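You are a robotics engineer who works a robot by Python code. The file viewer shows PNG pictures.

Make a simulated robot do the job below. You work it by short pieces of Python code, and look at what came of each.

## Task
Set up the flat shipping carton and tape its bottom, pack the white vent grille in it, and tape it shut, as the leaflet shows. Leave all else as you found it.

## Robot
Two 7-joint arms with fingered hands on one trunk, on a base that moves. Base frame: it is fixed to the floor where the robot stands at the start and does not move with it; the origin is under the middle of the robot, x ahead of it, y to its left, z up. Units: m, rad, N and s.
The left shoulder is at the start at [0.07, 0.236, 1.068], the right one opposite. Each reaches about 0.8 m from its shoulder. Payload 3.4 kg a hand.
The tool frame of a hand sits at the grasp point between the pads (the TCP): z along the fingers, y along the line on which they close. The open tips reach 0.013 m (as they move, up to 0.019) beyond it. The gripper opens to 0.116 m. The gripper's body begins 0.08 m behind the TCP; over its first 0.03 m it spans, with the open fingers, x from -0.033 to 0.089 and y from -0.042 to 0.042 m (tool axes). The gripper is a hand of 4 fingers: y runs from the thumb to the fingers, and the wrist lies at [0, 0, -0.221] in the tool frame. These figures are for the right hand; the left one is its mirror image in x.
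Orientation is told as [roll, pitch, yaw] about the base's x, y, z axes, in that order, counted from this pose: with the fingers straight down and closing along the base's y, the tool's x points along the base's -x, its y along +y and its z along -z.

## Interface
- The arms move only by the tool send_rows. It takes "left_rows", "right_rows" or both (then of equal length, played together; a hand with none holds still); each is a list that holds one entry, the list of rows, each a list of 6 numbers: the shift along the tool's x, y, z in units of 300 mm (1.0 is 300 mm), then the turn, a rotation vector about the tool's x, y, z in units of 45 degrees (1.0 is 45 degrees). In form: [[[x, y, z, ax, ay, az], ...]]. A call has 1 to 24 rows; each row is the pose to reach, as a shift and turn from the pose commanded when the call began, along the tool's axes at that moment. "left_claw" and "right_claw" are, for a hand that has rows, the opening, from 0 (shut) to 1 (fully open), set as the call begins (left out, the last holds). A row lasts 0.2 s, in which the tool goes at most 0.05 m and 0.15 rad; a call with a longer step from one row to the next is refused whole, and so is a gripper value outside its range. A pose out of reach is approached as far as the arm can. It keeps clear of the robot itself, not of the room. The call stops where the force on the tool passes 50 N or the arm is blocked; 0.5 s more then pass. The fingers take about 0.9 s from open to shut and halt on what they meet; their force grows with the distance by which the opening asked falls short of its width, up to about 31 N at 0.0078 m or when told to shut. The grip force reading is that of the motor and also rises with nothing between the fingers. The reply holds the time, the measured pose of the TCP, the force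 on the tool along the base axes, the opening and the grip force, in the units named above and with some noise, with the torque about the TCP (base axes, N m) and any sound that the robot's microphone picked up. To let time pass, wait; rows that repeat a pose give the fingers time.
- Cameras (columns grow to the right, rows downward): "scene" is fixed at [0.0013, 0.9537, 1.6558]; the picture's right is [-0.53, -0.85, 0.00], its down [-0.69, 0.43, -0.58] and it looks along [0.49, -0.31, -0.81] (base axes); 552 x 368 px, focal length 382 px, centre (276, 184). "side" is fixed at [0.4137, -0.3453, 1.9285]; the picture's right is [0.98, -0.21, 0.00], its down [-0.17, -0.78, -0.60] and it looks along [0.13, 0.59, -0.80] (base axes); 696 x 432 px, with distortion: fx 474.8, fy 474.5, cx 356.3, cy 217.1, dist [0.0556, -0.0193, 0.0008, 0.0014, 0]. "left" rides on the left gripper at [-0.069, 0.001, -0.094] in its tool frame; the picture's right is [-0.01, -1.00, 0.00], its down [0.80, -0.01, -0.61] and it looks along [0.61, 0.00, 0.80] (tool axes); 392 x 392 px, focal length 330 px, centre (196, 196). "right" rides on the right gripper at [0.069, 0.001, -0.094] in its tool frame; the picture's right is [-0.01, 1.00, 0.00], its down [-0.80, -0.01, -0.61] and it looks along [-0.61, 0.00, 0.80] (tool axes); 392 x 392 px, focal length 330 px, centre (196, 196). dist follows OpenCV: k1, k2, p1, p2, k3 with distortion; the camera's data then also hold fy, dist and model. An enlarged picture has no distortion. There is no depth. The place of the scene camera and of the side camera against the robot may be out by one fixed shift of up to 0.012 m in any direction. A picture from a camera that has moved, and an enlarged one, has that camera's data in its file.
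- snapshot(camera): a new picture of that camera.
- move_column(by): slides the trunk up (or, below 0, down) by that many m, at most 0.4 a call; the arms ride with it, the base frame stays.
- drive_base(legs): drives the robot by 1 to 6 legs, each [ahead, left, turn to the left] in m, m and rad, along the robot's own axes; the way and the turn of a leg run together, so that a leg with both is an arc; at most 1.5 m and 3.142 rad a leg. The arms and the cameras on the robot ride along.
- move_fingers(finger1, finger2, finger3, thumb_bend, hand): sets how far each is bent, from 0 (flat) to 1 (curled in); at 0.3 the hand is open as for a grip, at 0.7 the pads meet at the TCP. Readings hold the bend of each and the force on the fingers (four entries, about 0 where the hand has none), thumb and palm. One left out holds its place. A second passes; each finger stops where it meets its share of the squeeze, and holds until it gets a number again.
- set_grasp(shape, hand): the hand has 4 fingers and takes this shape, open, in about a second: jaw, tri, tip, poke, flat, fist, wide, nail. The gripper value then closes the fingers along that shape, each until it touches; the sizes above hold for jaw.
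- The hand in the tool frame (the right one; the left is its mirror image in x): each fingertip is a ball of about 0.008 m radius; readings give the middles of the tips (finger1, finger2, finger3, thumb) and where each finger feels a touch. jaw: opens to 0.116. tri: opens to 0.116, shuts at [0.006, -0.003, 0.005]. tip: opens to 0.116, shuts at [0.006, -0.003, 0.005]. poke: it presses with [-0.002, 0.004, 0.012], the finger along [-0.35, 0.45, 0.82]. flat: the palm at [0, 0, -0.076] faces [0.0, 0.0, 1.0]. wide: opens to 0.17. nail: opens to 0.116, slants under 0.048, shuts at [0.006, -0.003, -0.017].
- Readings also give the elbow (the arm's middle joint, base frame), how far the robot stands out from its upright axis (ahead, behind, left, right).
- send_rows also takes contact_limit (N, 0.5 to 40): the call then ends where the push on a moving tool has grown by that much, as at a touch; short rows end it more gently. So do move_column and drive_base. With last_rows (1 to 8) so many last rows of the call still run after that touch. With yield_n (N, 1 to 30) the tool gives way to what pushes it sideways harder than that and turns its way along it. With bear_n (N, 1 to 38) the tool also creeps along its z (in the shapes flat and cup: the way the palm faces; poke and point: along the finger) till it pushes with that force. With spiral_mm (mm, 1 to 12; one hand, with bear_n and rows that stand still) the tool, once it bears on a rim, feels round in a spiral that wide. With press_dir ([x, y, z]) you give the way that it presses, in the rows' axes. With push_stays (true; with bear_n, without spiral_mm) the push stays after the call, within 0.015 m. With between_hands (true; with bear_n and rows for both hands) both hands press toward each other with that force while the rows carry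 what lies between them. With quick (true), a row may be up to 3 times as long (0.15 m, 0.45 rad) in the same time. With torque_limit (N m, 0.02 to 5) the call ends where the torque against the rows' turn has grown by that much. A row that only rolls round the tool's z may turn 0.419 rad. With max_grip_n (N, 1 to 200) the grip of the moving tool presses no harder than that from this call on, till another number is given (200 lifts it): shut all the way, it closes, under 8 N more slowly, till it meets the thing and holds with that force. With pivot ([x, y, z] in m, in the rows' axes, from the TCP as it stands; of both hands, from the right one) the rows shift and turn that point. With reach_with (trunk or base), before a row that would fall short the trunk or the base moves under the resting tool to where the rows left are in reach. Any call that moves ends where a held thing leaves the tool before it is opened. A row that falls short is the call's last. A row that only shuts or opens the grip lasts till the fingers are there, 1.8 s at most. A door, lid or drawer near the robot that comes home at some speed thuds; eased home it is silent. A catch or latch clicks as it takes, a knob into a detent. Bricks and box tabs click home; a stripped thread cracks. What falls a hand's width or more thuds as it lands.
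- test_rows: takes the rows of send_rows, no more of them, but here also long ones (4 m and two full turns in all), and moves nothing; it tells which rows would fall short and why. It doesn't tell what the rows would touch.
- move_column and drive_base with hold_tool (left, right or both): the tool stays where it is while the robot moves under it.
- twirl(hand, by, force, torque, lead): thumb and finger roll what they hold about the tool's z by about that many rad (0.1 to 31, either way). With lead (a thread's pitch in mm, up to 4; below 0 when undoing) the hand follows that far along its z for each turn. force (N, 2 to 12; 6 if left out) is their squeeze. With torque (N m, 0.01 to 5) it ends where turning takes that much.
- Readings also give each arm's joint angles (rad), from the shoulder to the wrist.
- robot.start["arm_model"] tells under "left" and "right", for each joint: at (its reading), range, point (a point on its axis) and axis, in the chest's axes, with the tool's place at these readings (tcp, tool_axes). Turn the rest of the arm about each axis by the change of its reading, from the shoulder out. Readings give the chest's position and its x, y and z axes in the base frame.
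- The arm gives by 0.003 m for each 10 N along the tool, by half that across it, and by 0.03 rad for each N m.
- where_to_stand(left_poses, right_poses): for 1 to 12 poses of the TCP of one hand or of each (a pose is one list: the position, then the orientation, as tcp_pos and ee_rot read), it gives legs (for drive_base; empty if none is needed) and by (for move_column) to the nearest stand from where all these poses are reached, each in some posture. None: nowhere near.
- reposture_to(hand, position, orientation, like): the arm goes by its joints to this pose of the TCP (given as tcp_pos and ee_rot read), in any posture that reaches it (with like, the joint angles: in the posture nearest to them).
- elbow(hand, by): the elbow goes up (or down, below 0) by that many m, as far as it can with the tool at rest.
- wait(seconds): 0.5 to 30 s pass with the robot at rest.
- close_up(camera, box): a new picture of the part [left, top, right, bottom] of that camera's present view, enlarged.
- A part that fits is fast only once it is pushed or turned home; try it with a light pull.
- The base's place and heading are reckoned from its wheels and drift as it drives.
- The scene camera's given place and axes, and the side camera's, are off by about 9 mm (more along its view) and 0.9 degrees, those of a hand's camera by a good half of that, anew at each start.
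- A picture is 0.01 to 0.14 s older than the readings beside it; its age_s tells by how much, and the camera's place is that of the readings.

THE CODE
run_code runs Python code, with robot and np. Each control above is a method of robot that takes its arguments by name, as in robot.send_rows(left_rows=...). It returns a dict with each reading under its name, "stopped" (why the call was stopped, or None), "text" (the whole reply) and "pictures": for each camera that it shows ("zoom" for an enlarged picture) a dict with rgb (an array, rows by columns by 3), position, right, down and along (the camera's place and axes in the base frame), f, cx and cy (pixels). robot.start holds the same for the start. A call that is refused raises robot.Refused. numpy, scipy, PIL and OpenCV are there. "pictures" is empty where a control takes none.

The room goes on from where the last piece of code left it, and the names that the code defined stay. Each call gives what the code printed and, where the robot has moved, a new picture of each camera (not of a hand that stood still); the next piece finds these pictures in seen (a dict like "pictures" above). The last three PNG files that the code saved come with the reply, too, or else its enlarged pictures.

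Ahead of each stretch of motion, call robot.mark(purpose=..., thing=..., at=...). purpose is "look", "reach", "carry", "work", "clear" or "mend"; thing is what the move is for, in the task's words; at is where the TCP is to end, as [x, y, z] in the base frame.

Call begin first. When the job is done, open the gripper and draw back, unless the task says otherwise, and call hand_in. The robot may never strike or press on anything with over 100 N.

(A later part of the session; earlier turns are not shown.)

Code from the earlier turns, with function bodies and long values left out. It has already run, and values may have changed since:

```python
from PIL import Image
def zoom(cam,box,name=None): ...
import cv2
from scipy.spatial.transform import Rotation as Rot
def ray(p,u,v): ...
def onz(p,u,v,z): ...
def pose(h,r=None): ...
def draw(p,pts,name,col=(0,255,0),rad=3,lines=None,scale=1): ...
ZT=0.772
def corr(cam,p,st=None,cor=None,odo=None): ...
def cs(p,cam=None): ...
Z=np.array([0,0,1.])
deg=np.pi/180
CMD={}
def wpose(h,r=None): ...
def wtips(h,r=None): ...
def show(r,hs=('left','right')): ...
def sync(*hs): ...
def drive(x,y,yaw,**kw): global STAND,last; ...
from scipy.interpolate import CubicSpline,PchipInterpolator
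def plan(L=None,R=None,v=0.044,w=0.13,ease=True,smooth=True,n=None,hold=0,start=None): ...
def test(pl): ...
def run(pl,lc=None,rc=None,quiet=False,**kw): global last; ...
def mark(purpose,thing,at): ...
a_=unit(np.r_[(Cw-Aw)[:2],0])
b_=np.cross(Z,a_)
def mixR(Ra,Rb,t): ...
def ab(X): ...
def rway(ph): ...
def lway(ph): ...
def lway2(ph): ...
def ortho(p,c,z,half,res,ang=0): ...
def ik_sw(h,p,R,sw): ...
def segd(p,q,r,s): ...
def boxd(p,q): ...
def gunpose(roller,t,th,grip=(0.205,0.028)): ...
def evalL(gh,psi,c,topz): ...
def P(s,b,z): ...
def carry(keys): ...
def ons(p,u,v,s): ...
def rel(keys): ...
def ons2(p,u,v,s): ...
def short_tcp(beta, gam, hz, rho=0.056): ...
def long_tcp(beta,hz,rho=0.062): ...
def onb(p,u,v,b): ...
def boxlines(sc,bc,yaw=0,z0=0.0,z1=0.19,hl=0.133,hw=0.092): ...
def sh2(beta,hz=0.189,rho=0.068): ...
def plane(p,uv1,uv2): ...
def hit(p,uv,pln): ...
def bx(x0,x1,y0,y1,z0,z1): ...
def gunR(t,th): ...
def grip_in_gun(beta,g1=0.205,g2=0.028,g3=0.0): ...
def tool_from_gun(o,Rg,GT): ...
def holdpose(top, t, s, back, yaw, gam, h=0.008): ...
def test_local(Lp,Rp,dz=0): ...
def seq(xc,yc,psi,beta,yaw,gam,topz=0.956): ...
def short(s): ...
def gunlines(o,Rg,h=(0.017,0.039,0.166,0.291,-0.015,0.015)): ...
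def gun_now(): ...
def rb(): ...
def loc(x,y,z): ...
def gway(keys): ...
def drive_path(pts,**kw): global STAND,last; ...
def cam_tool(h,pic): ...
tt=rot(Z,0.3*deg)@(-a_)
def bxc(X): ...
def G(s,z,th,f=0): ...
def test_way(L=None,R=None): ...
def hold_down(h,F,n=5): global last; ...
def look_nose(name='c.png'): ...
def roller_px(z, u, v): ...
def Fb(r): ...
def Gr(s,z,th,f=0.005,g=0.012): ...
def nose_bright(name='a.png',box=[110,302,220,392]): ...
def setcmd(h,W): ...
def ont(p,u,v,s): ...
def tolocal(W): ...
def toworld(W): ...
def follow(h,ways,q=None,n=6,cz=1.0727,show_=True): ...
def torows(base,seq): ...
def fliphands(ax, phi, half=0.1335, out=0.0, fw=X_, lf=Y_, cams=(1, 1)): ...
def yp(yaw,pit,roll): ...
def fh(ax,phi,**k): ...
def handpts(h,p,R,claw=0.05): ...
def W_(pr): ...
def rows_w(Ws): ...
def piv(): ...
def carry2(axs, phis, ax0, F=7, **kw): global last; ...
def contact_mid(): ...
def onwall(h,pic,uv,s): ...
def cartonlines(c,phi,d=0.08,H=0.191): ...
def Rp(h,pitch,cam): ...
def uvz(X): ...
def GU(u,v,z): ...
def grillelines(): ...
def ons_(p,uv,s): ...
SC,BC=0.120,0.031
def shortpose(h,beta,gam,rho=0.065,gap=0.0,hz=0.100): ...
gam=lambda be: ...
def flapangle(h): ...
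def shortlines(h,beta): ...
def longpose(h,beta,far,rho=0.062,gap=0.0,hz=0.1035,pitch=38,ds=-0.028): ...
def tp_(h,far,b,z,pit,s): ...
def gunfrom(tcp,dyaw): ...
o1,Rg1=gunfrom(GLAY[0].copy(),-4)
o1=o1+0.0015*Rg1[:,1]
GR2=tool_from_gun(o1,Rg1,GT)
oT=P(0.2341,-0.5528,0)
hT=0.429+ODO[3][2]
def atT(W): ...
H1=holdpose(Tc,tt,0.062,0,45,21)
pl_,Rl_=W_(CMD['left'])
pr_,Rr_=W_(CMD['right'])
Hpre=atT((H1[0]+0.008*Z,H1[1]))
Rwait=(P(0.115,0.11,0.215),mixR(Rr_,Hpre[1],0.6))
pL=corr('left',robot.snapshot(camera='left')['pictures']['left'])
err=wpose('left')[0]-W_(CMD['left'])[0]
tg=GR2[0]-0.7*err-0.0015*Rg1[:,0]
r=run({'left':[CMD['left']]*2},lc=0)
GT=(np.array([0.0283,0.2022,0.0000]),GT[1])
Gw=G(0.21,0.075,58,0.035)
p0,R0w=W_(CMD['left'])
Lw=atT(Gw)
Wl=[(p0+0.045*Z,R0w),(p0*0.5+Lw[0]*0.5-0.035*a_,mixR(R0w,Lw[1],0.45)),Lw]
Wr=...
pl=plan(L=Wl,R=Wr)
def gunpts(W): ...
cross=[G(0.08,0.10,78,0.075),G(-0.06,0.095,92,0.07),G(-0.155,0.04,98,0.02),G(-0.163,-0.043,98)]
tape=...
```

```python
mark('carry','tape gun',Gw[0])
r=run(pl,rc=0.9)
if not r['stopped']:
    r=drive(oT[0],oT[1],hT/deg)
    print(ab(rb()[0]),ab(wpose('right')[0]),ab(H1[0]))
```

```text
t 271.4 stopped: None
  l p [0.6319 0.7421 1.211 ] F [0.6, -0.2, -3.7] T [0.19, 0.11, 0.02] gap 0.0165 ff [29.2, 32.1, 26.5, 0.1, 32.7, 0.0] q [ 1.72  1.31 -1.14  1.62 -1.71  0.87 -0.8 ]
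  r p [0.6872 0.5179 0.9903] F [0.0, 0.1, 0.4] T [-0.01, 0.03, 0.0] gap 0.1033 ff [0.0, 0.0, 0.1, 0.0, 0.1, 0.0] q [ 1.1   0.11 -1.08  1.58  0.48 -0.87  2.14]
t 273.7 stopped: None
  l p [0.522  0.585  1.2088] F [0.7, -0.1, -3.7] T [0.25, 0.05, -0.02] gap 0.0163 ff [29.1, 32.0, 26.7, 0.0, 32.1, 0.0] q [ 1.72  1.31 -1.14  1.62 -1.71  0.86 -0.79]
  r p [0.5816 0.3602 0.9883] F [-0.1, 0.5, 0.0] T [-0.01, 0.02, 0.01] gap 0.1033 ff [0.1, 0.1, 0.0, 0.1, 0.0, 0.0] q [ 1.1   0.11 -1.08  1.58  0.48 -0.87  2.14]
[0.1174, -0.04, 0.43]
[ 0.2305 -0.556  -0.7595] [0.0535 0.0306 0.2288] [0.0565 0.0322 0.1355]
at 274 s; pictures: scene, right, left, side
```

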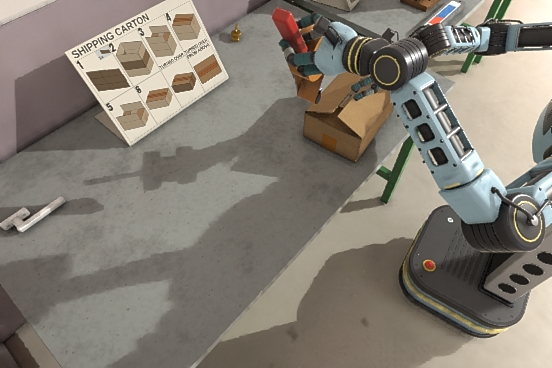

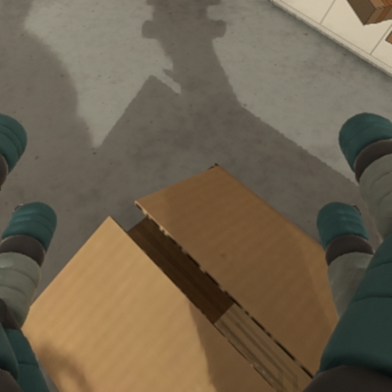

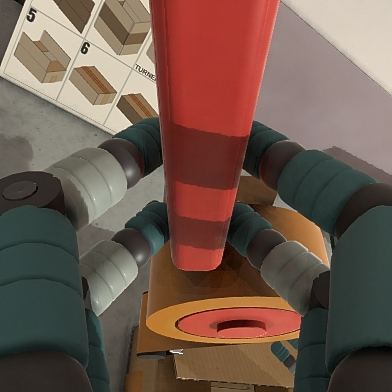

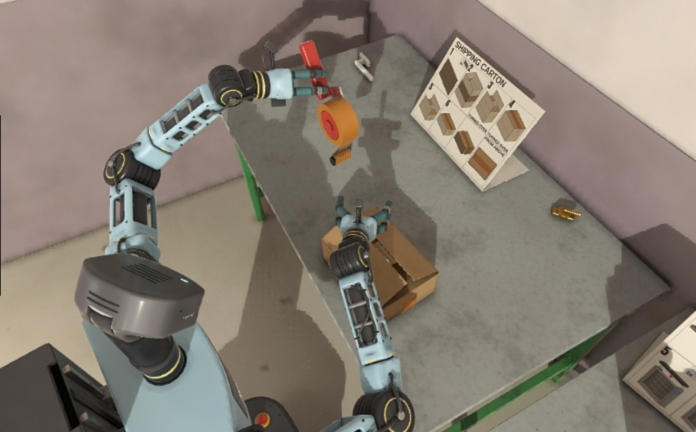

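```python
print([ab(t).round(3) for t in wtips('right')])
mark('work','long flaps of the carton',H1[0])
r=robot.move_column(by=-0.089);last=r;sync();show(r)
if not r['stopped']:
    r=hold_down('right',14,n=6)
    print([ab(t).round(4) for t in wtips('right')],r['chest position'])
za=cs(zoom('side',[305,190,455,335]));draw(za,None,'z1.png',lines=boxlines(SC,BC,0,0,0.1045)+[[P(-0.0135,BC,0.1045),P(0.2535,BC,0.1045)]])
pR_=corr('right',robot.snapshot(camera='right')['pictures']['right']);draw(pR_,None,'z2.png',lines=boxlines(SC,BC,0,0.1045,0.1045)[:1]+[[P(-0.0135,BC,0.1045),P(0.09,BC,0.1045)]],scale=2)
```

```text
[array([0.088, 0.082, 0.246]), array([0.097, 0.071, 0.21 ]), array([ 0.013, -0.013,  0.209]), array([ 0.005, -0.005,  0.244])]
t 275.4 stopped: None
  l p [0.5213 0.5855 1.1219] F [0.3, 0.0, -3.9] T [0.22, 0.11, -0.01] gap 0.0163 ff [29.5, 32.1, 28.0, 0.0, 31.4, 0.0] q [ 1.73  1.31 -1.14  1.62 -1.71  0.87 -0.8 ]
  r p [0.5813 0.3598 0.9042] F [0.2, 0.4, 5.3] T [-0.01, 0.03, 0.0] gap 0.1036 ff [0.1, 2.0, 1.9, 0.0, 0.0, 0.0] q [ 1.1   0.11 -1.08  1.58  0.48 -0.88  2.14]
t 277.0 stopped: None
  r p [0.5814 0.3604 0.8955] F [-0.2, -0.4, 8.3] T [0.02, 0.05, -0.12] gap 0.1031 ff [0.1, 3.7, 4.0, 0.0, 0.1, 0.0] q [ 1.09  0.11 -1.08  1.57  0.46 -0.86  2.14]
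[array([0.0875, 0.0813, 0.153 ]), array([0.0967, 0.0714, 0.1173]), array([ 0.0129, -0.0125,  0.1156]), array([ 0.0046, -0.0051,  0.1513])] [0.1195, -0.0346, 0.99]
at 277 s; pictures: scene, right, left, side, z1.png, z2.png
```

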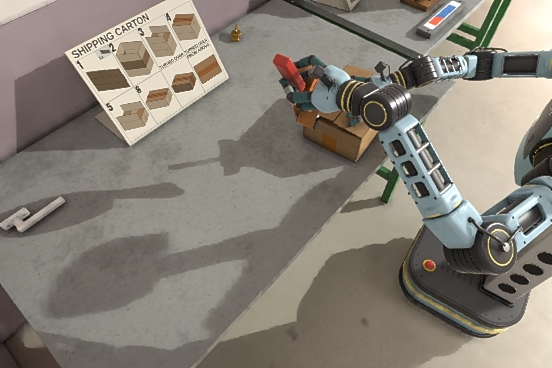

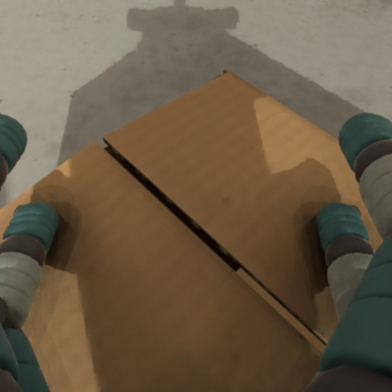

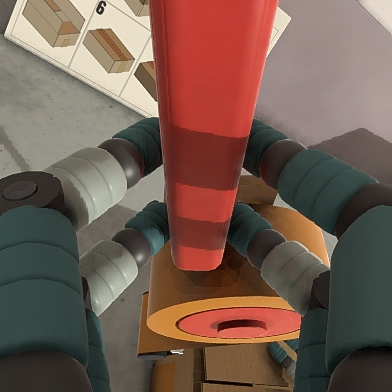

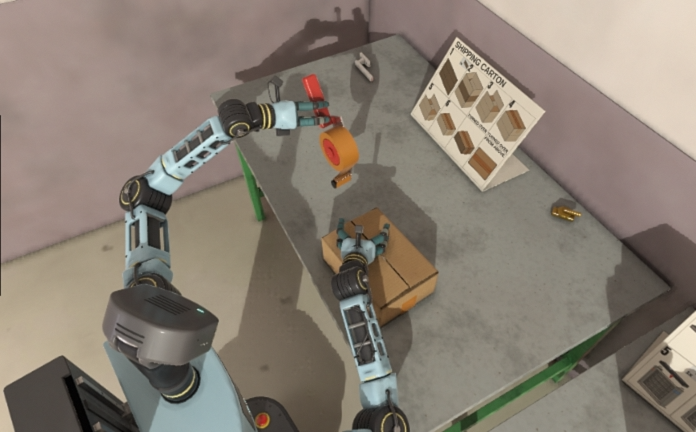

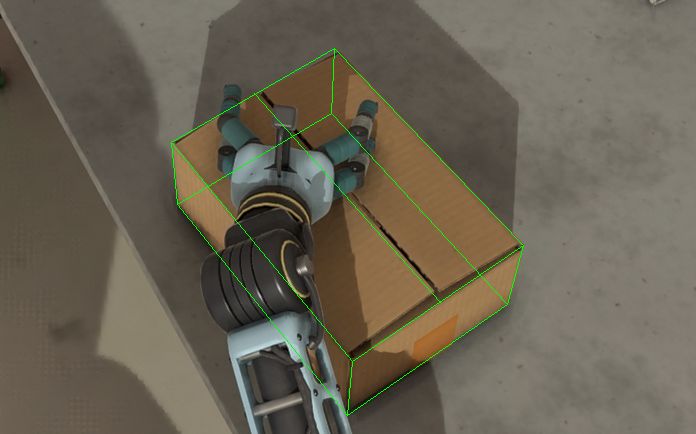

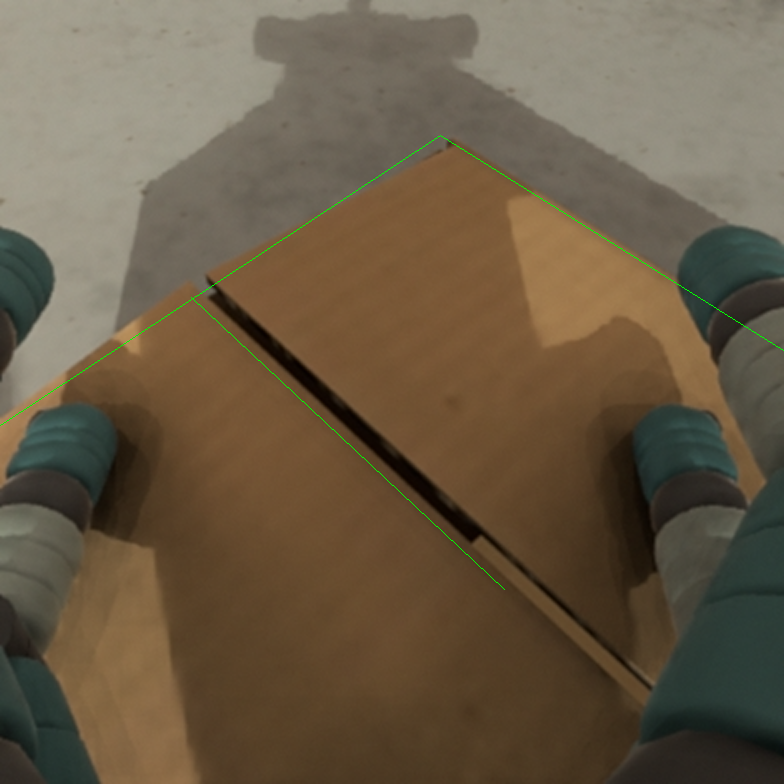

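```python
p,R=pose('right');d=R.T@(-Z)
r=robot.send_rows(right_rows=[[[float(x) for x in np.r_[d*k/0.3,0,0,0]] for k in(0.002,0.0035,0.0045,0.005,0.005,0.005)]],bear_n=14,press_dir=[float(x) for x in d],push_stays=True);last=r;sync('right');show(r,('right',))
print([ab(t).round(4) for t in wtips('right')])
za=cs(zoom('side',[305,190,455,335]));draw(za,None,'z1.png',lines=boxlines(SC,BC,0,0,0.1045)+[[P(-0.0135,BC,0.1045),P(0.2535,BC,0.1045)]])
pR_=corr('right',robot.snapshot(camera='right')['pictures']['right']);draw(pR_,None,'z2.png',lines=boxlines(SC,BC,0,0.1045,0.1045)[:1]+[[P(-0.0135,BC,0.1045),P(0.09,BC,0.1045)]],scale=2)
```

```text
t 278.5 stopped: None
  r p [0.5818 0.3608 0.8896] F [0.7, -0.2, 12.7] T [0.1, 0.13, -0.18] gap 0.1028 ff [0.0, 4.9, 7.8, 0.0, 0.0, 0.0] q [ 1.07  0.11 -1.09  1.57  0.45 -0.85  2.15]
[array([0.0873, 0.0819, 0.147 ]), array([0.0964, 0.072 , 0.1112]), array([ 0.0123, -0.0131,  0.1108]), array([ 0.0044, -0.0046,  0.1456])]
at 279 s; pictures: scene, right, side, z1.png, z2.png
```

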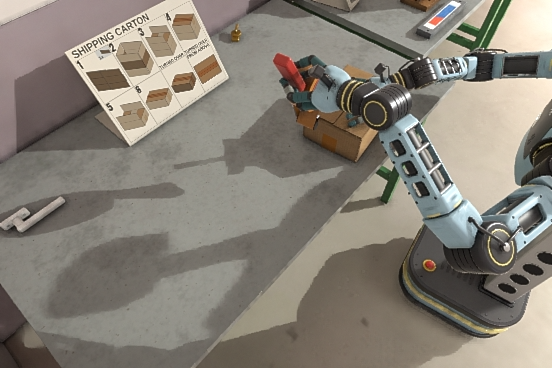

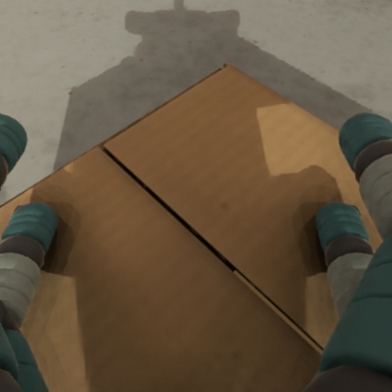

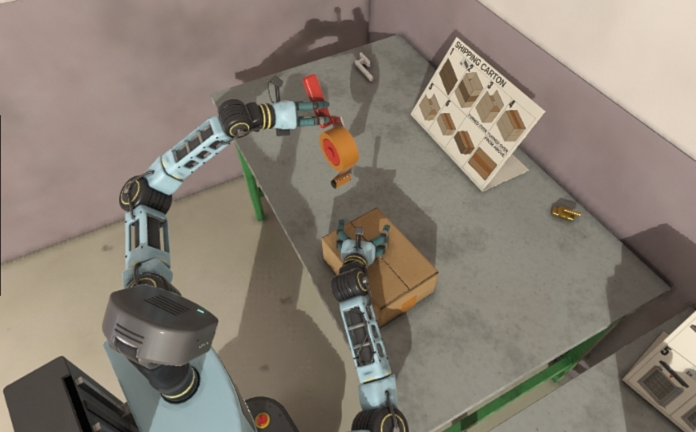

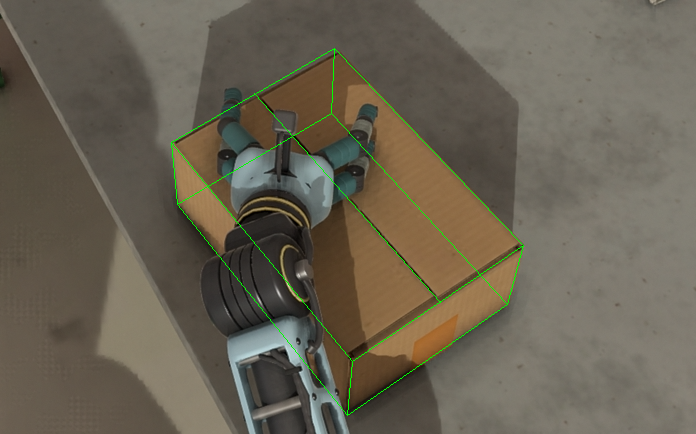

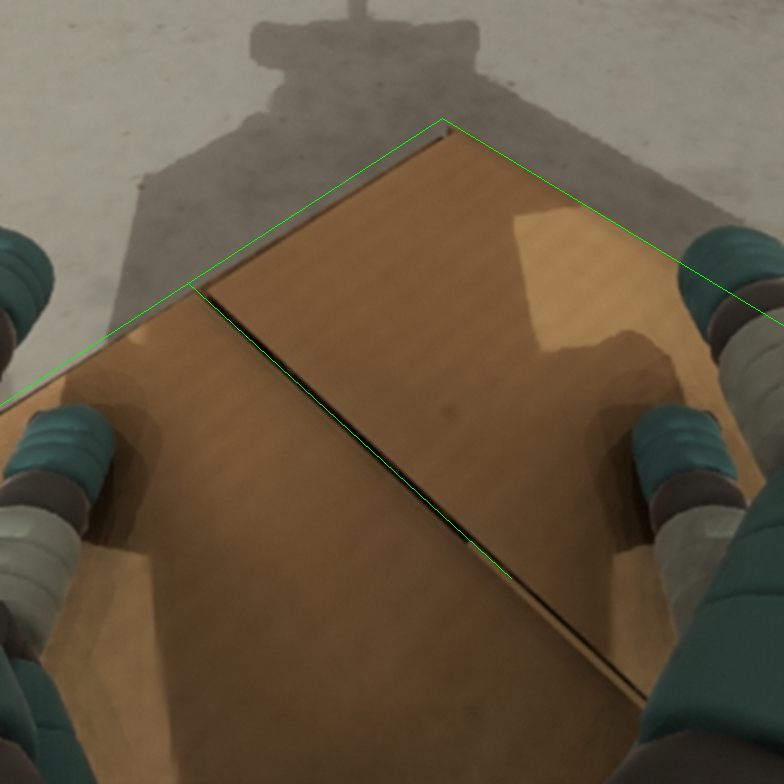

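```python
Tc=P(0.1205,0.0315,0.107)
cross=[G(0.09,0.10,76,0.078),G(-0.05,0.09,91,0.07),G(-0.155,0.035,98,0.02),G(-0.160,-0.043,98,0.002)]
pl=plan(L=cross);test(pl)
B=np.vstack(list(handpts('right',*wpose('right'),0.9).values()))
for a in pl['left']:
    A,o=gunpts(W_(a));Ah=np.vstack(list(handpts('left',*W_(a),0.15).values()))
    print('roller',bxc(o).round(3),'d gun %.3f hand %.3f'%(np.linalg.norm(A[:,None]-B[None],axis=2).min(),np.linalg.norm(Ah[:,None]-B[None],axis=2).min()))
print(test_way(L=cross+[G(-0.128,-0.043,98),G(-0.131,0.002,97),G(-0.102,0.0065,91),G(-0.07,0.0058,89)]))
```

```text
rows 16 | every row is in reach
left fingertips at the last pose, as now bent (base frame): [[0.708, 0.118, 1.037], [0.694, 0.118, 1.002], [0.707, 0.09, 0.997], [0.72, 0.089, 1.032]]
roller [0.2   0.041 0.075] d gun 0.080 hand 0.229
roller [0.175 0.053 0.084] d gun 0.077 hand 0.205
roller [0.149 0.064 0.092] d gun 0.082 hand 0.185
roller [0.122 0.072 0.098] d gun 0.090 hand 0.168
roller [0.095 0.077 0.1  ] d gun 0.071 hand 0.156
roller [0.065 0.08  0.099] d gun 0.051 hand 0.144
roller [0.034 0.082 0.097] d gun 0.041 hand 0.133
roller [0.003 0.082 0.095] d gun 0.030 hand 0.126
roller [-0.027  0.078  0.092] d gun 0.032 hand 0.126
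roller [-0.056  0.068  0.089] d gun 0.048 hand 0.135
roller [-0.089  0.053  0.081] d gun 0.076 hand 0.128
roller [-0.12   0.039  0.068] d gun 0.106 hand 0.130
roller [-0.147  0.025  0.05 ] d gun 0.113 hand 0.137
roller [-0.159  0.017  0.016] d gun 0.112 hand 0.115
roller [-0.161  0.007 -0.025] d gun 0.107 hand 0.088
roller [-0.16   0.002 -0.043] d gun 0.106 hand 0.078
every row is in reach
at 279 s; pictures: scene, side
```

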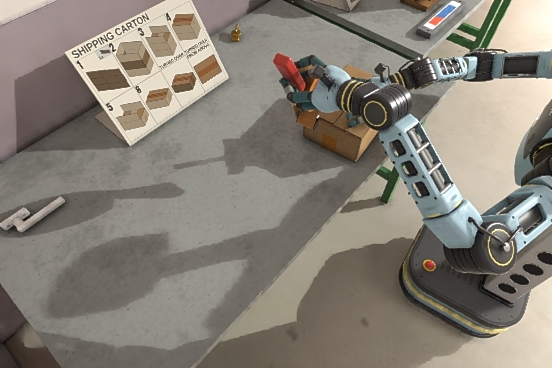

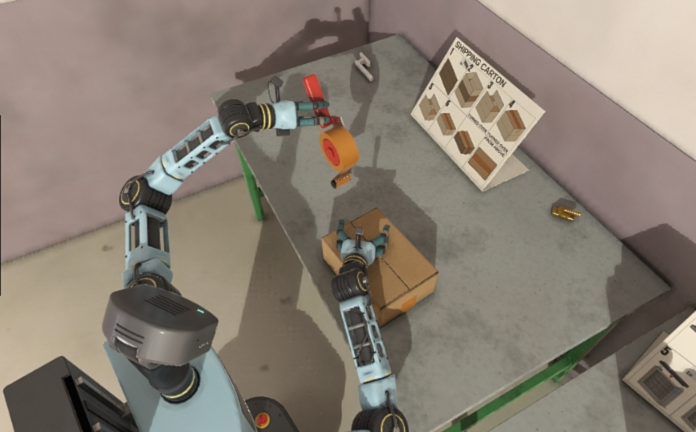

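```python
cross=[G(0.09,0.10,76,0.08),G(-0.05,0.092,91,0.072),G(-0.158,0.035,98,0.02),G(-0.163,-0.043,98,0.002)]
mark('carry','tape gun',cross[-1][0])
r=run(plan(L=cross));print(Fb(r),bxc(gun_now()[0]),r['right_contact_force'])
zl=look_nose('z1.png');draw(corr('left',zl),None,'z1.png',lines=gunlines(*gun_now()))
za=cs(zoom('side',[370,240,470,330]));draw(za,None,'z2.png',lines=gunlines(*gun_now())+[[Tc-0.1335*tt,Tc-0.1335*tt-0.1*Z]])
```

```text
t 283.1 stopped: None
  l p [0.7037 0.1005 1.0172] F [-0.3, 0.0, -4.7] T [0.02, 0.02, -0.01] gap 0.0163 ff [28.6, 32.0, 31.4, 0.0, 29.8, 0.1] q [ 1.91 -0.13 -1.62  1.35 -2.48  1.52 -0.15]
[ 0.1 -0.3 -0.2] [-0.1636  0.0059 -0.0455] [2.2, 3.0, 14.8]
at 283 s; pictures: scene, left, side, z1.png, z2.png
```

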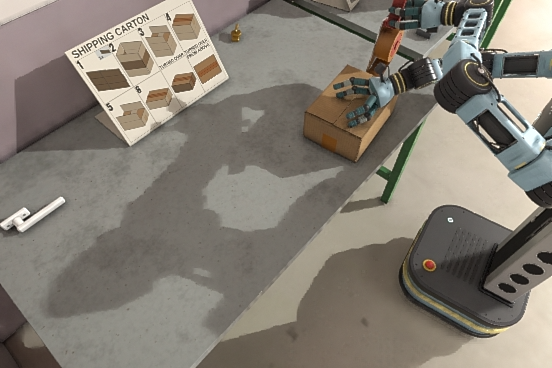

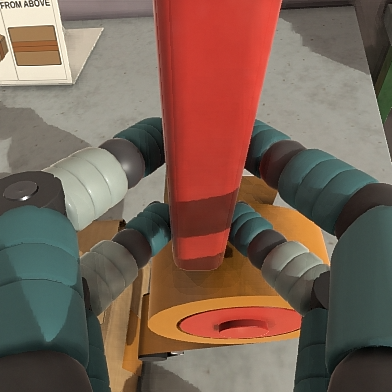

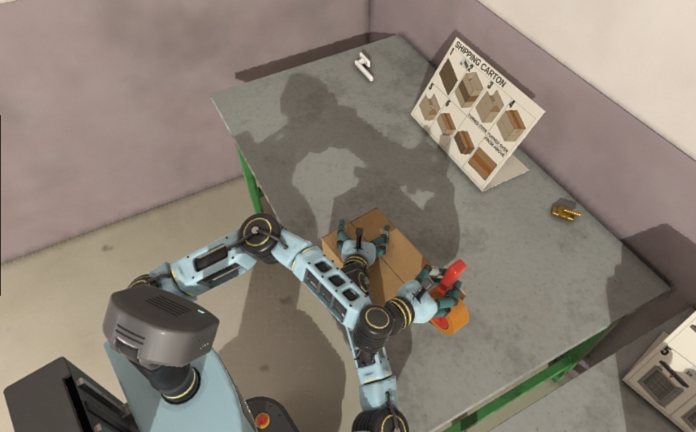

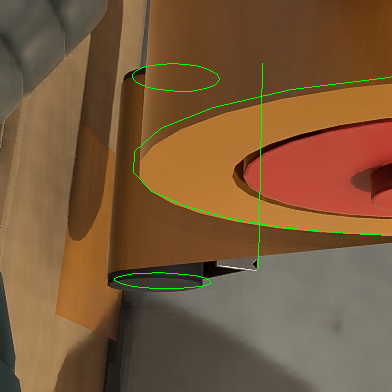

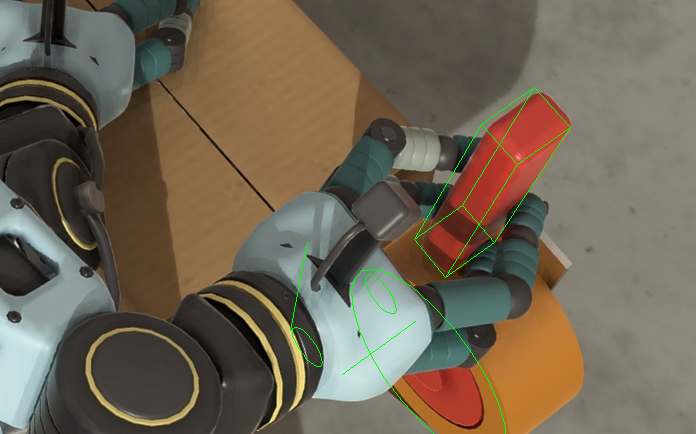

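```python
X,g=roller_px(zl,158,282);print('roller',bxc(X),g)
q=corr('left',zl)
for uv in((57,314),(115,341),(83,125)):
    o,d=ray(q,*uv);t=((Tc-0.1335*tt-o)@tt)/(d@tt);print(uv,bxc(o+t*d))
print(bxc(wpose('left')[0]),bxc(W_(CMD['left'])[0]),np.degrees(Rot.from_matrix(wpose('left')[1]@W_(CMD['left'])[1].T).as_rotvec()))
```

```text
roller [-0.1627  0.0059 -0.0444] [-0.001   0.001   0.0265]
(57, 314) [-0.1335 -0.0258 -0.0572]
(115, 341) [-0.1335 -0.0261 -0.1139]
(83, 125) [-0.1335  0.023  -0.0605]
[-0.2198  0.0059  0.1507] [-0.2192  0.002   0.1533] [ 0.054  -0.0408  0.2481]
at 283 s; pictures: none, as the robot has not moved
```

```python
FO=-0.003
mark('work','tape the top of the carton',G(0.118,0.003,44)[0])
r=run({'left':rows_w([G(s,-0.042,98,f) for s,f in((-0.157,-0.001),(-0.149,FO),(-0.141,FO),(-0.134,FO),(-0.129,FO),(-0.126,FO),(-0.126,FO),(-0.126,FO))])})
print(Fb(r),r['left_mean force'],bxc(gun_now()[0]),r['right_contact_force'])
zl=look_nose('z1.png')
```

```text
t 285.0 stopped: None
  l p [0.6828 0.1288 1.0193] F [1.6, -3.9, -4.6] T [-0.74, -0.34, -0.08] gap 0.0155 ff [33.0, 26.3, 36.3, 0.1, 27.4, 0.1] q [ 1.92  0.02 -1.61  1.54 -2.48  1.54 -0.11]
[-4.2 -0.1 -0.1] [2.03, -4.2, -4.0] [-0.1344 -0.0014 -0.0449] [2.2, 2.6, 14.4]
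at 285 s; pictures: scene, left, side, z1.png
```

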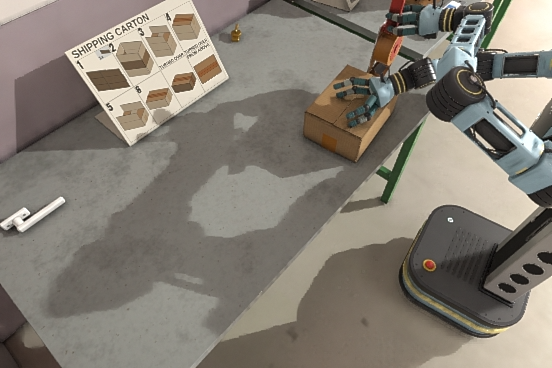

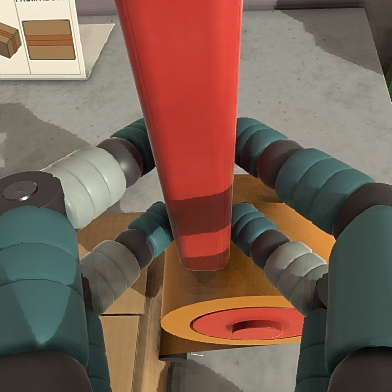

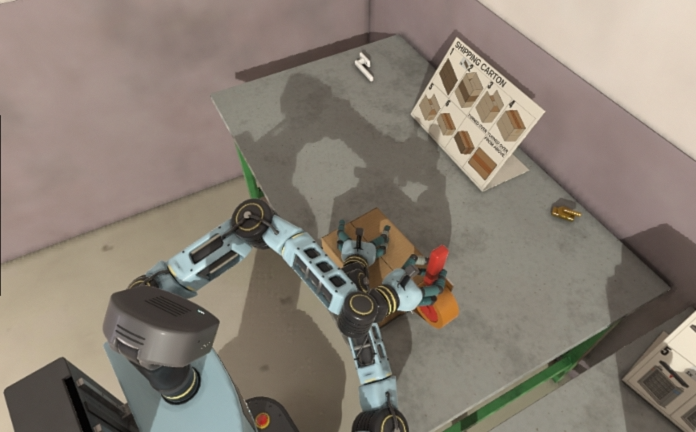

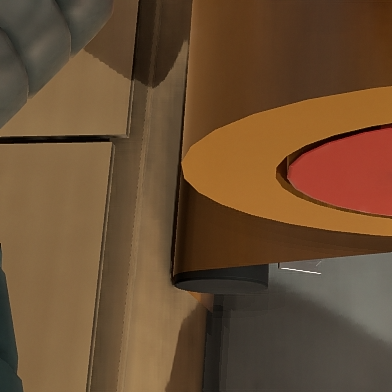

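```python
seqA=[(-0.126,-0.037,98),(-0.126,-0.029,98),(-0.126,-0.021,98),(-0.1265,-0.013,98),(-0.128,-0.006,98),(-0.1295,-0.002,97.5),(-0.130,0.002,97),(-0.128,0.006,96),(-0.123,0.0065,95),(-0.117,0.0065,94),(-0.109,0.0065,92.5),(-0.100,0.0063,91),(-0.090,0.006,90),(-0.079,0.0058,89.5),(-0.070,0.0058,89),(-0.070,0.0058,89)]
r=run({'left':rows_w([G(s,z,t,FO+0.001) for s,z,t in seqA])})
print(Fb(r),r.get('left_mean force'),bxc(gun_now()[0]),r['right_contact_force'])
zl=look_nose('z1.png');zoom('side',[370,240,470,330],'z2.png')
```

```text
t 288.8 stopped: None
  l p [0.646  0.2111 1.0795] F [0.7, -2.4, 13.3] T [-0.3, -0.15, 0.0] gap 0.0154 ff [31.1, 29.0, 32.3, 0.0, 32.2, 0.0] q [ 1.96  0.35 -1.48  1.78 -2.42  1.5  -0.13]
[-2.5 -0.3 17.8] None [-0.0728 -0.0004  0.0101] [1.8, 2.4, 14.0]
at 289 s; pictures: scene, left, side, z1.png, z2.png
```

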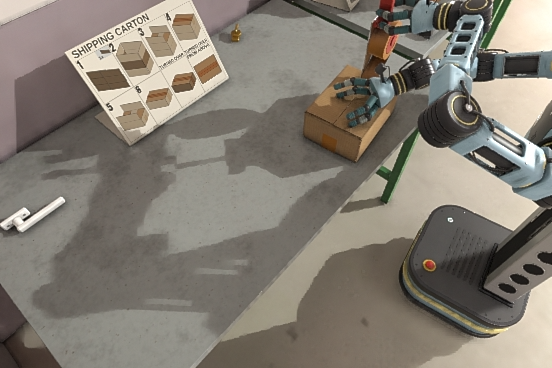

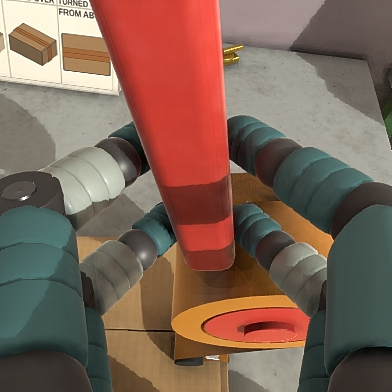

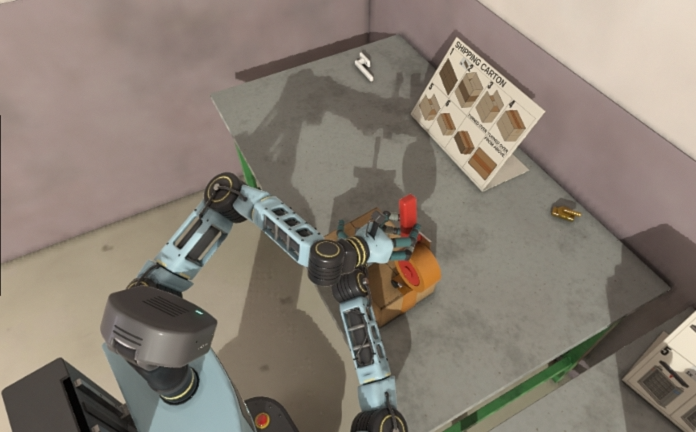

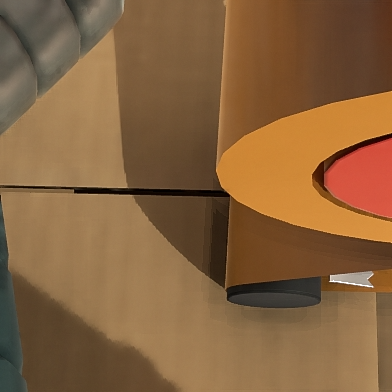

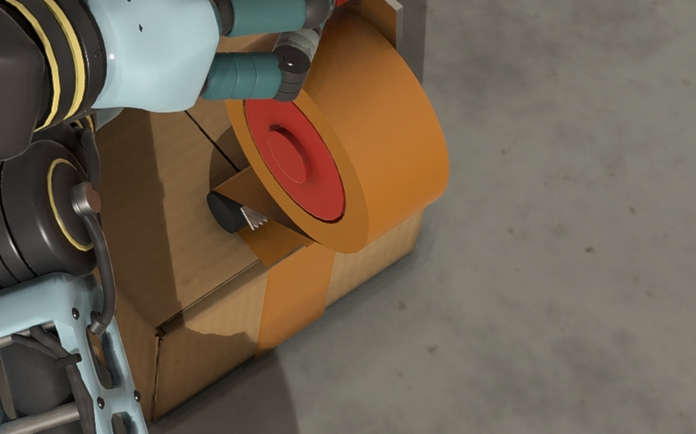

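```python
H2=holdpose(Tc,tt,0.03,0.074,0,21,h=0.004)
pr_,Rr_=wpose('right')
Wr=[(pr_+0.014*Z,Rr_),((pr_+H2[0])/2+0.018*Z,mixR(Rr_,H2[1],0.5)),(H2[0]+0.012*Z,H2[1]),(H2[0]-0.001*Z,H2[1])]
plR=plan(R=Wr);test(plR)
seqT=[(-0.05,0.0075,87.5),(-0.02,0.0078,84),(0.04,0.0065,70),(0.09,0.005,54),(0.118,0.003,44),(0.138,0.002,36),(0.153,0.002,26),(0.158,-0.003,18),(0.156,-0.010,11)]
print(test_way(L=[W_(CMD['left'])]*4+[G(s,z,t) for s,z,t in seqT],R=Wr+[Wr[-1]]*len(seqT)))
```

```text
rows 8 | every row is in reach
right fingertips at the last pose, as now bent (base frame): [[0.568, 0.246, 0.898], [0.555, 0.239, 0.863], [0.505, 0.349, 0.862], [0.517, 0.355, 0.897]]
every row is in reach
at 289 s; pictures: scene, side
```

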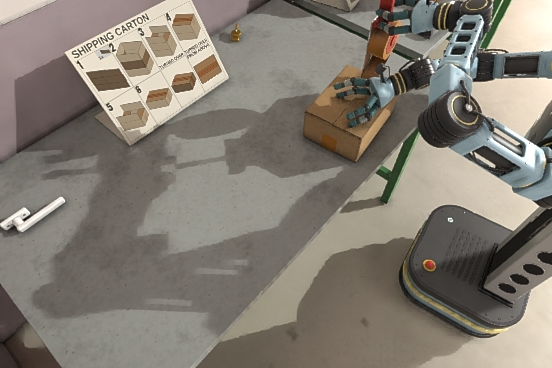

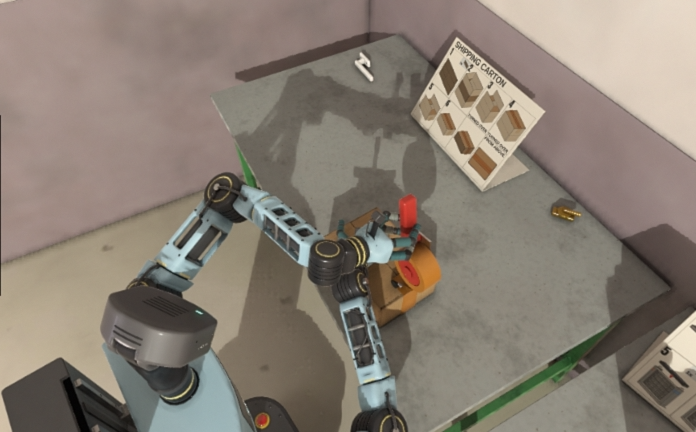

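```python
mark('reach','shipping carton',H2[0])
r=run(plR)
r=hold_down('right',12,n=5)
print([ab(t).round(4) for t in wtips('right')],Fb(r))
```

```text
t 291.0 stopped: None
  r p [0.5308 0.2941 0.89  ] F [3.4, 0.8, 19.2] T [0.07, -0.06, 0.3] gap 0.103 ff [0.1, 9.6, 9.8, 0.0, 0.0, 0.0] q [ 0.98 -0.21 -1.23  1.64 -0.3  -1.75  2.74]
t 292.6 stopped: None
  r p [0.5304 0.2945 0.8902] F [2.2, 1.3, 13.5] T [0.04, -0.04, 0.17] gap 0.1035 ff [0.0, 6.3, 5.9, 0.0, 0.0, 0.0] q [ 0.98 -0.22 -1.23  1.64 -0.3  -1.76  2.74]
[array([ 0.1535, -0.0307,  0.1472]), array([ 0.1533, -0.0442,  0.1118]), array([ 0.0325, -0.0456,  0.1116]), array([ 0.0337, -0.0334,  0.1464])] [-1.3  0.2 15.2]
at 293 s; pictures: scene, right, side
```

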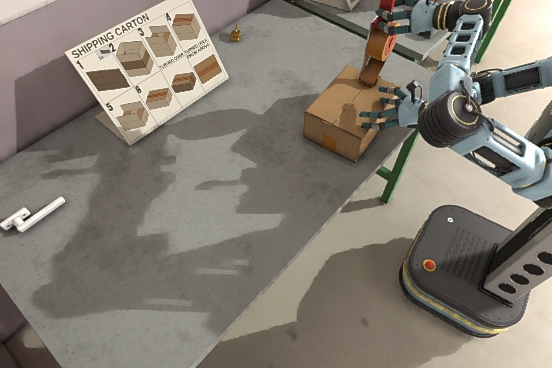

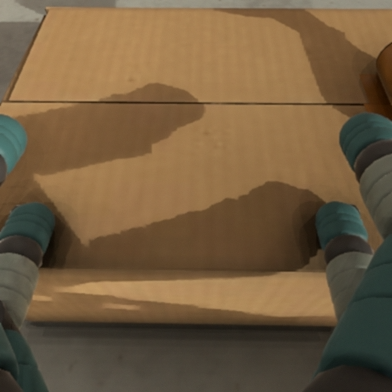

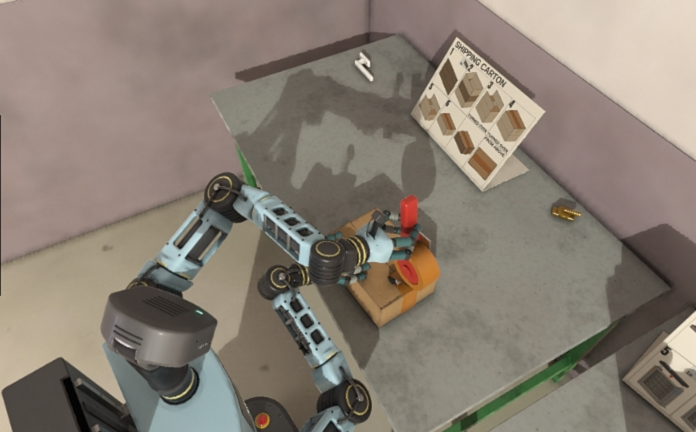

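```python
mark('work','tape the top of the carton',G(0.118,0.003,44)[0])
kn=np.array([(-0.07,0.0058,89),(-0.05,0.0072,87.5),(-0.02,0.0075,84),(0.04,0.0064,70),(0.09,0.005,54),(0.118,0.003,44)])
ss=[-0.063,-0.05,-0.036,-0.022,-0.008,0.006,0.02,0.034,0.048,0.061,0.074,0.086,0.097,0.107,0.114,0.118]
zi,ti=PchipInterpolator(kn[:,0],kn[:,1]),PchipInterpolator(kn[:,0],kn[:,2])
r=run({'left':rows_w([G(s,float(zi(s)),float(ti(s)),FO+0.001+0.002*(s+0.07)/0.188) for s in ss])})
print(Fb(r),bxc(gun_now()[0]),r['right_contact_force'])
zl=look_nose('z1.png');zoom('side',[310,190,450,320],'z2.png')
```

```text
t 297.2 stopped: None
  l p [0.5101 0.5217 1.0297] F [-0.5, 0.4, 1.2] T [-0.27, -0.13, -0.01] gap 0.0162 ff [33.4, 28.1, 31.9, 0.0, 30.1, 0.0] q [ 1.56  1.53 -1.28  2.02 -1.98  0.54 -0.21]
[ 0.6 -0.3  5.7] [0.1179 0.0006 0.0024] [-0.6, -1.1, 13.0]
at 297 s; pictures: scene, left, side, z1.png, z2.png
```

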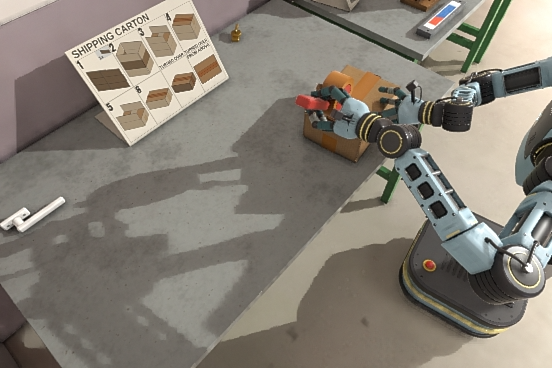

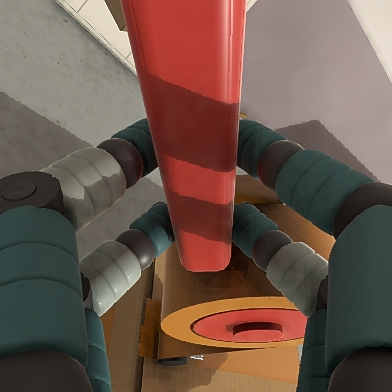

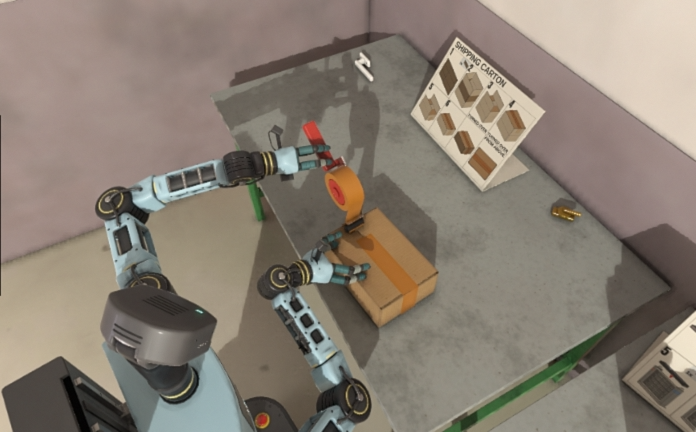

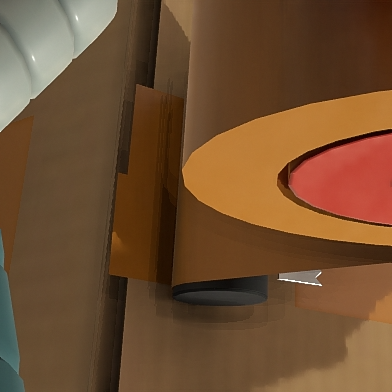

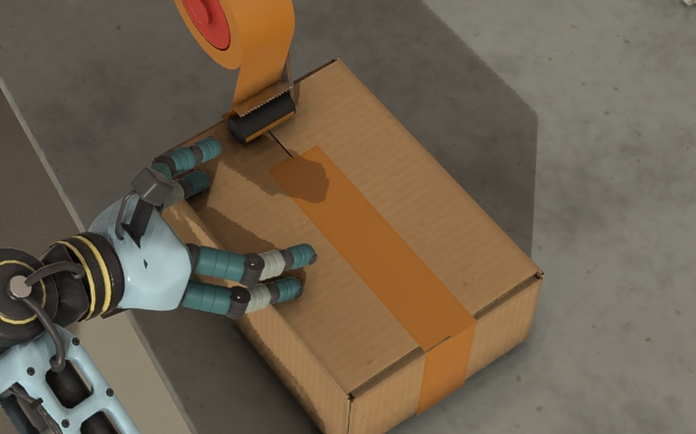

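```python
za=cs(zoom('side',[330,205,390,260],'z2.png'))
zr=corr('right',robot.snapshot(camera='right')['pictures']['right'])
Image.fromarray(cv2.resize(zr['rgb'],None,fx=2,fy=2,interpolation=cv2.INTER_CUBIC)).save('z1.png')
z0=cs(zoom('side',[310,190,450,320]))
for uv in((268,170),(317,145)): print(bxc(onz(z0,*uv,Tc[2]-0.003)))
q=corr('left',zl)
for uv in((108,274),(136,85),(297,310)): print(bxc(onz(q,*uv,Tc[2]-0.003)))
X,g=roller_px(zl,219,298);print('roller',bxc(X),g)
```

```text
[ 0.069 -0.022 -0.003]
[ 0.0653  0.0246 -0.003 ]
[ 0.1313 -0.0249 -0.003 ]
[ 0.1278  0.0224 -0.003 ]
[ 0.0637 -0.0262 -0.003 ]
roller [ 0.109  -0.0029  0.0131] [0.0139 0.001  0.03  ]
at 297 s; pictures: z2.png, z1.png
```

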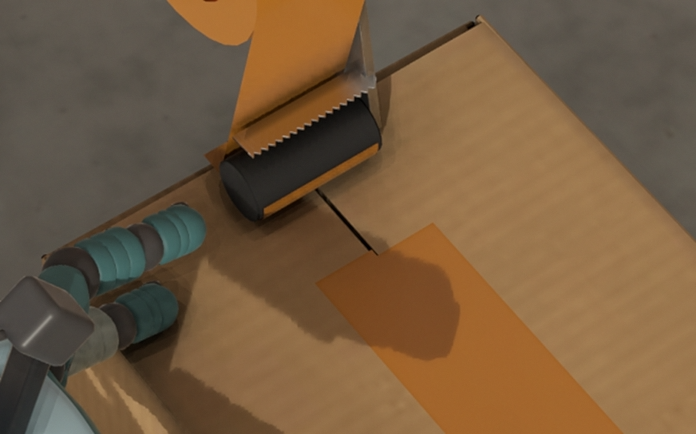

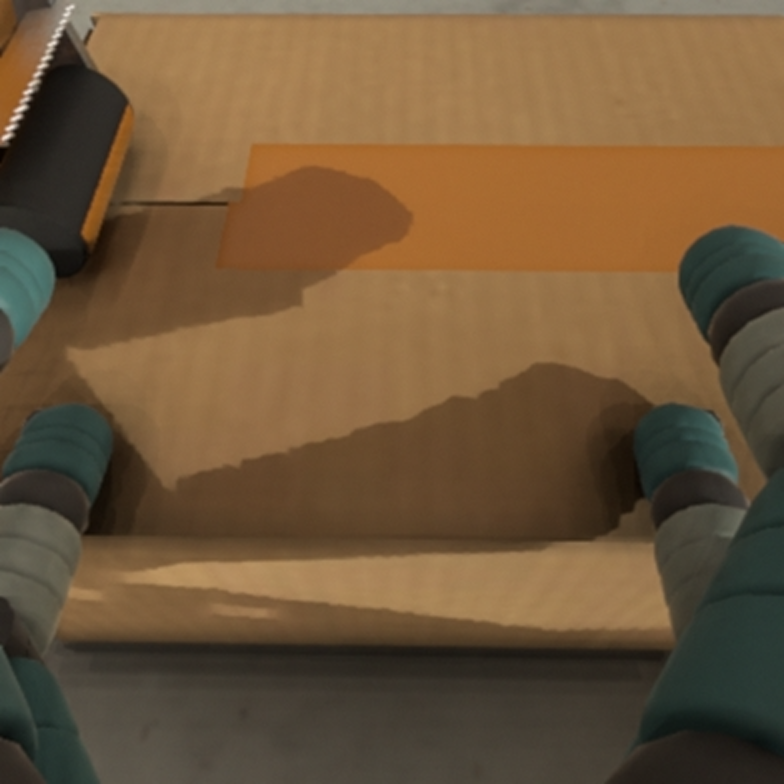

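```python
mark('mend','tape the top of the carton',G(0.09,0,50)[0])
r=run({'left':rows_w([G(s,z,t,0.0) for s,z,t in((0.115,0.001,45),(0.108,0.0,47),(0.101,0.0,49),(0.095,0.0,51),(0.092,0.0,52),(0.092,0.0,52))])})
print(Fb(r),bxc(gun_now()[0]),r['right_contact_force'])
zl=look_nose('z1.png');zoom('side',[330,205,390,260],'z2.png')
```

```text
t 298.8 stopped: None
  l p [0.532  0.4764 1.0442] F [-0.3, 0.8, 4.5] T [-0.47, -0.16, 0.05] gap 0.0162 ff [35.1, 25.1, 34.1, 0.0, 28.6, 0.0] q [ 1.59  1.41 -1.24  2.09 -2.16  0.75 -0.12]
[0.9 0.  9. ] [0.0899 0.0018 0.0017] [-0.5, -0.3, 12.1]
at 299 s; pictures: scene, left, side, z1.png, z2.png
```

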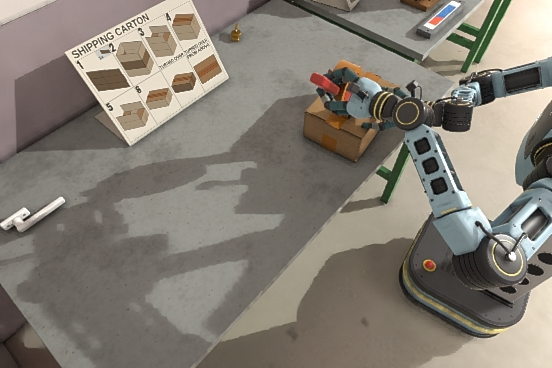

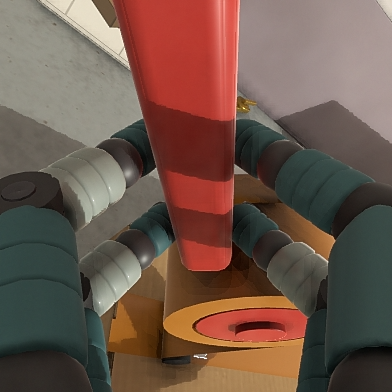

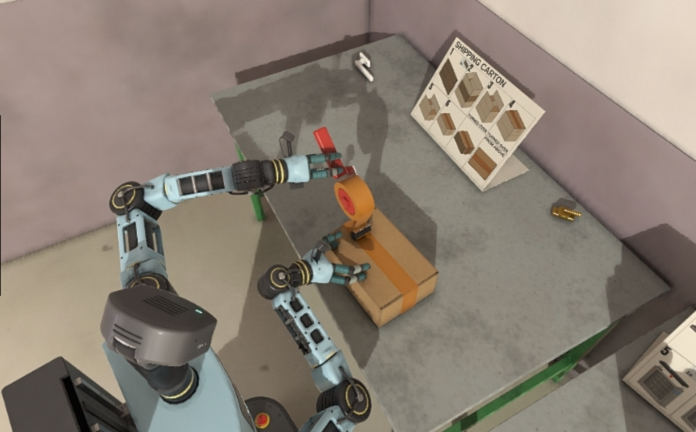

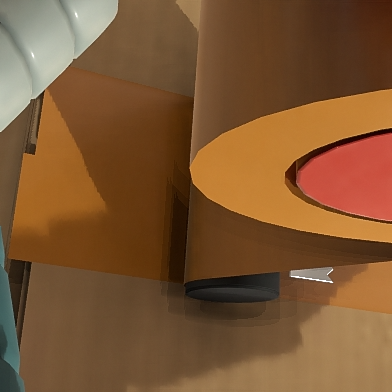

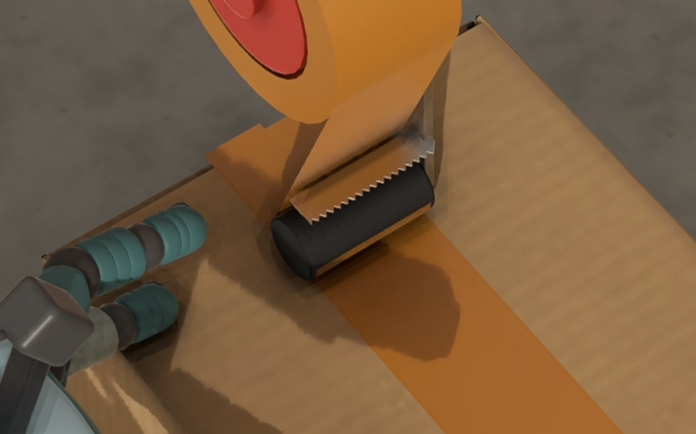

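```python
mark('work','tape the top of the carton',G(0.145,-0.045,10)[0])
seqB=[(0.099,0.001,50),(0.110,0.002,46.5),(0.122,0.003,42),(0.134,0.004,37),(0.145,0.004,31.5),(0.154,0.003,26),(0.159,-0.001,20.5),(0.159,-0.006,15.5),(0.155,-0.009,11.5),(0.151,-0.010,10)]
r=run({'left':rows_w([G(s,z,t,0.0) for s,z,t in seqB])})
print(Fb(r),bxc(gun_now()[0]),r['right_contact_force'])
zl=look_nose('z1.png');zoom('side',[315,195,385,260],'z2.png')
```

```text
t 302.0 stopped: None
  l p [0.4695 0.6162 0.9198] F [-0.2, -0.5, -4.0] T [0.31, 0.14, -0.02] gap 0.0166 ff [31.7, 32.1, 27.6, 0.0, 32.0, 0.0] q [ 1.81  1.65 -1.97  1.73  0.38  0.24 -2.18]
[-0.4 -0.4  0.5] [ 0.1523  0.0024 -0.0096] [-0.6, -1.7, 13.0]
at 302 s; pictures: scene, left, side, z1.png, z2.png
```

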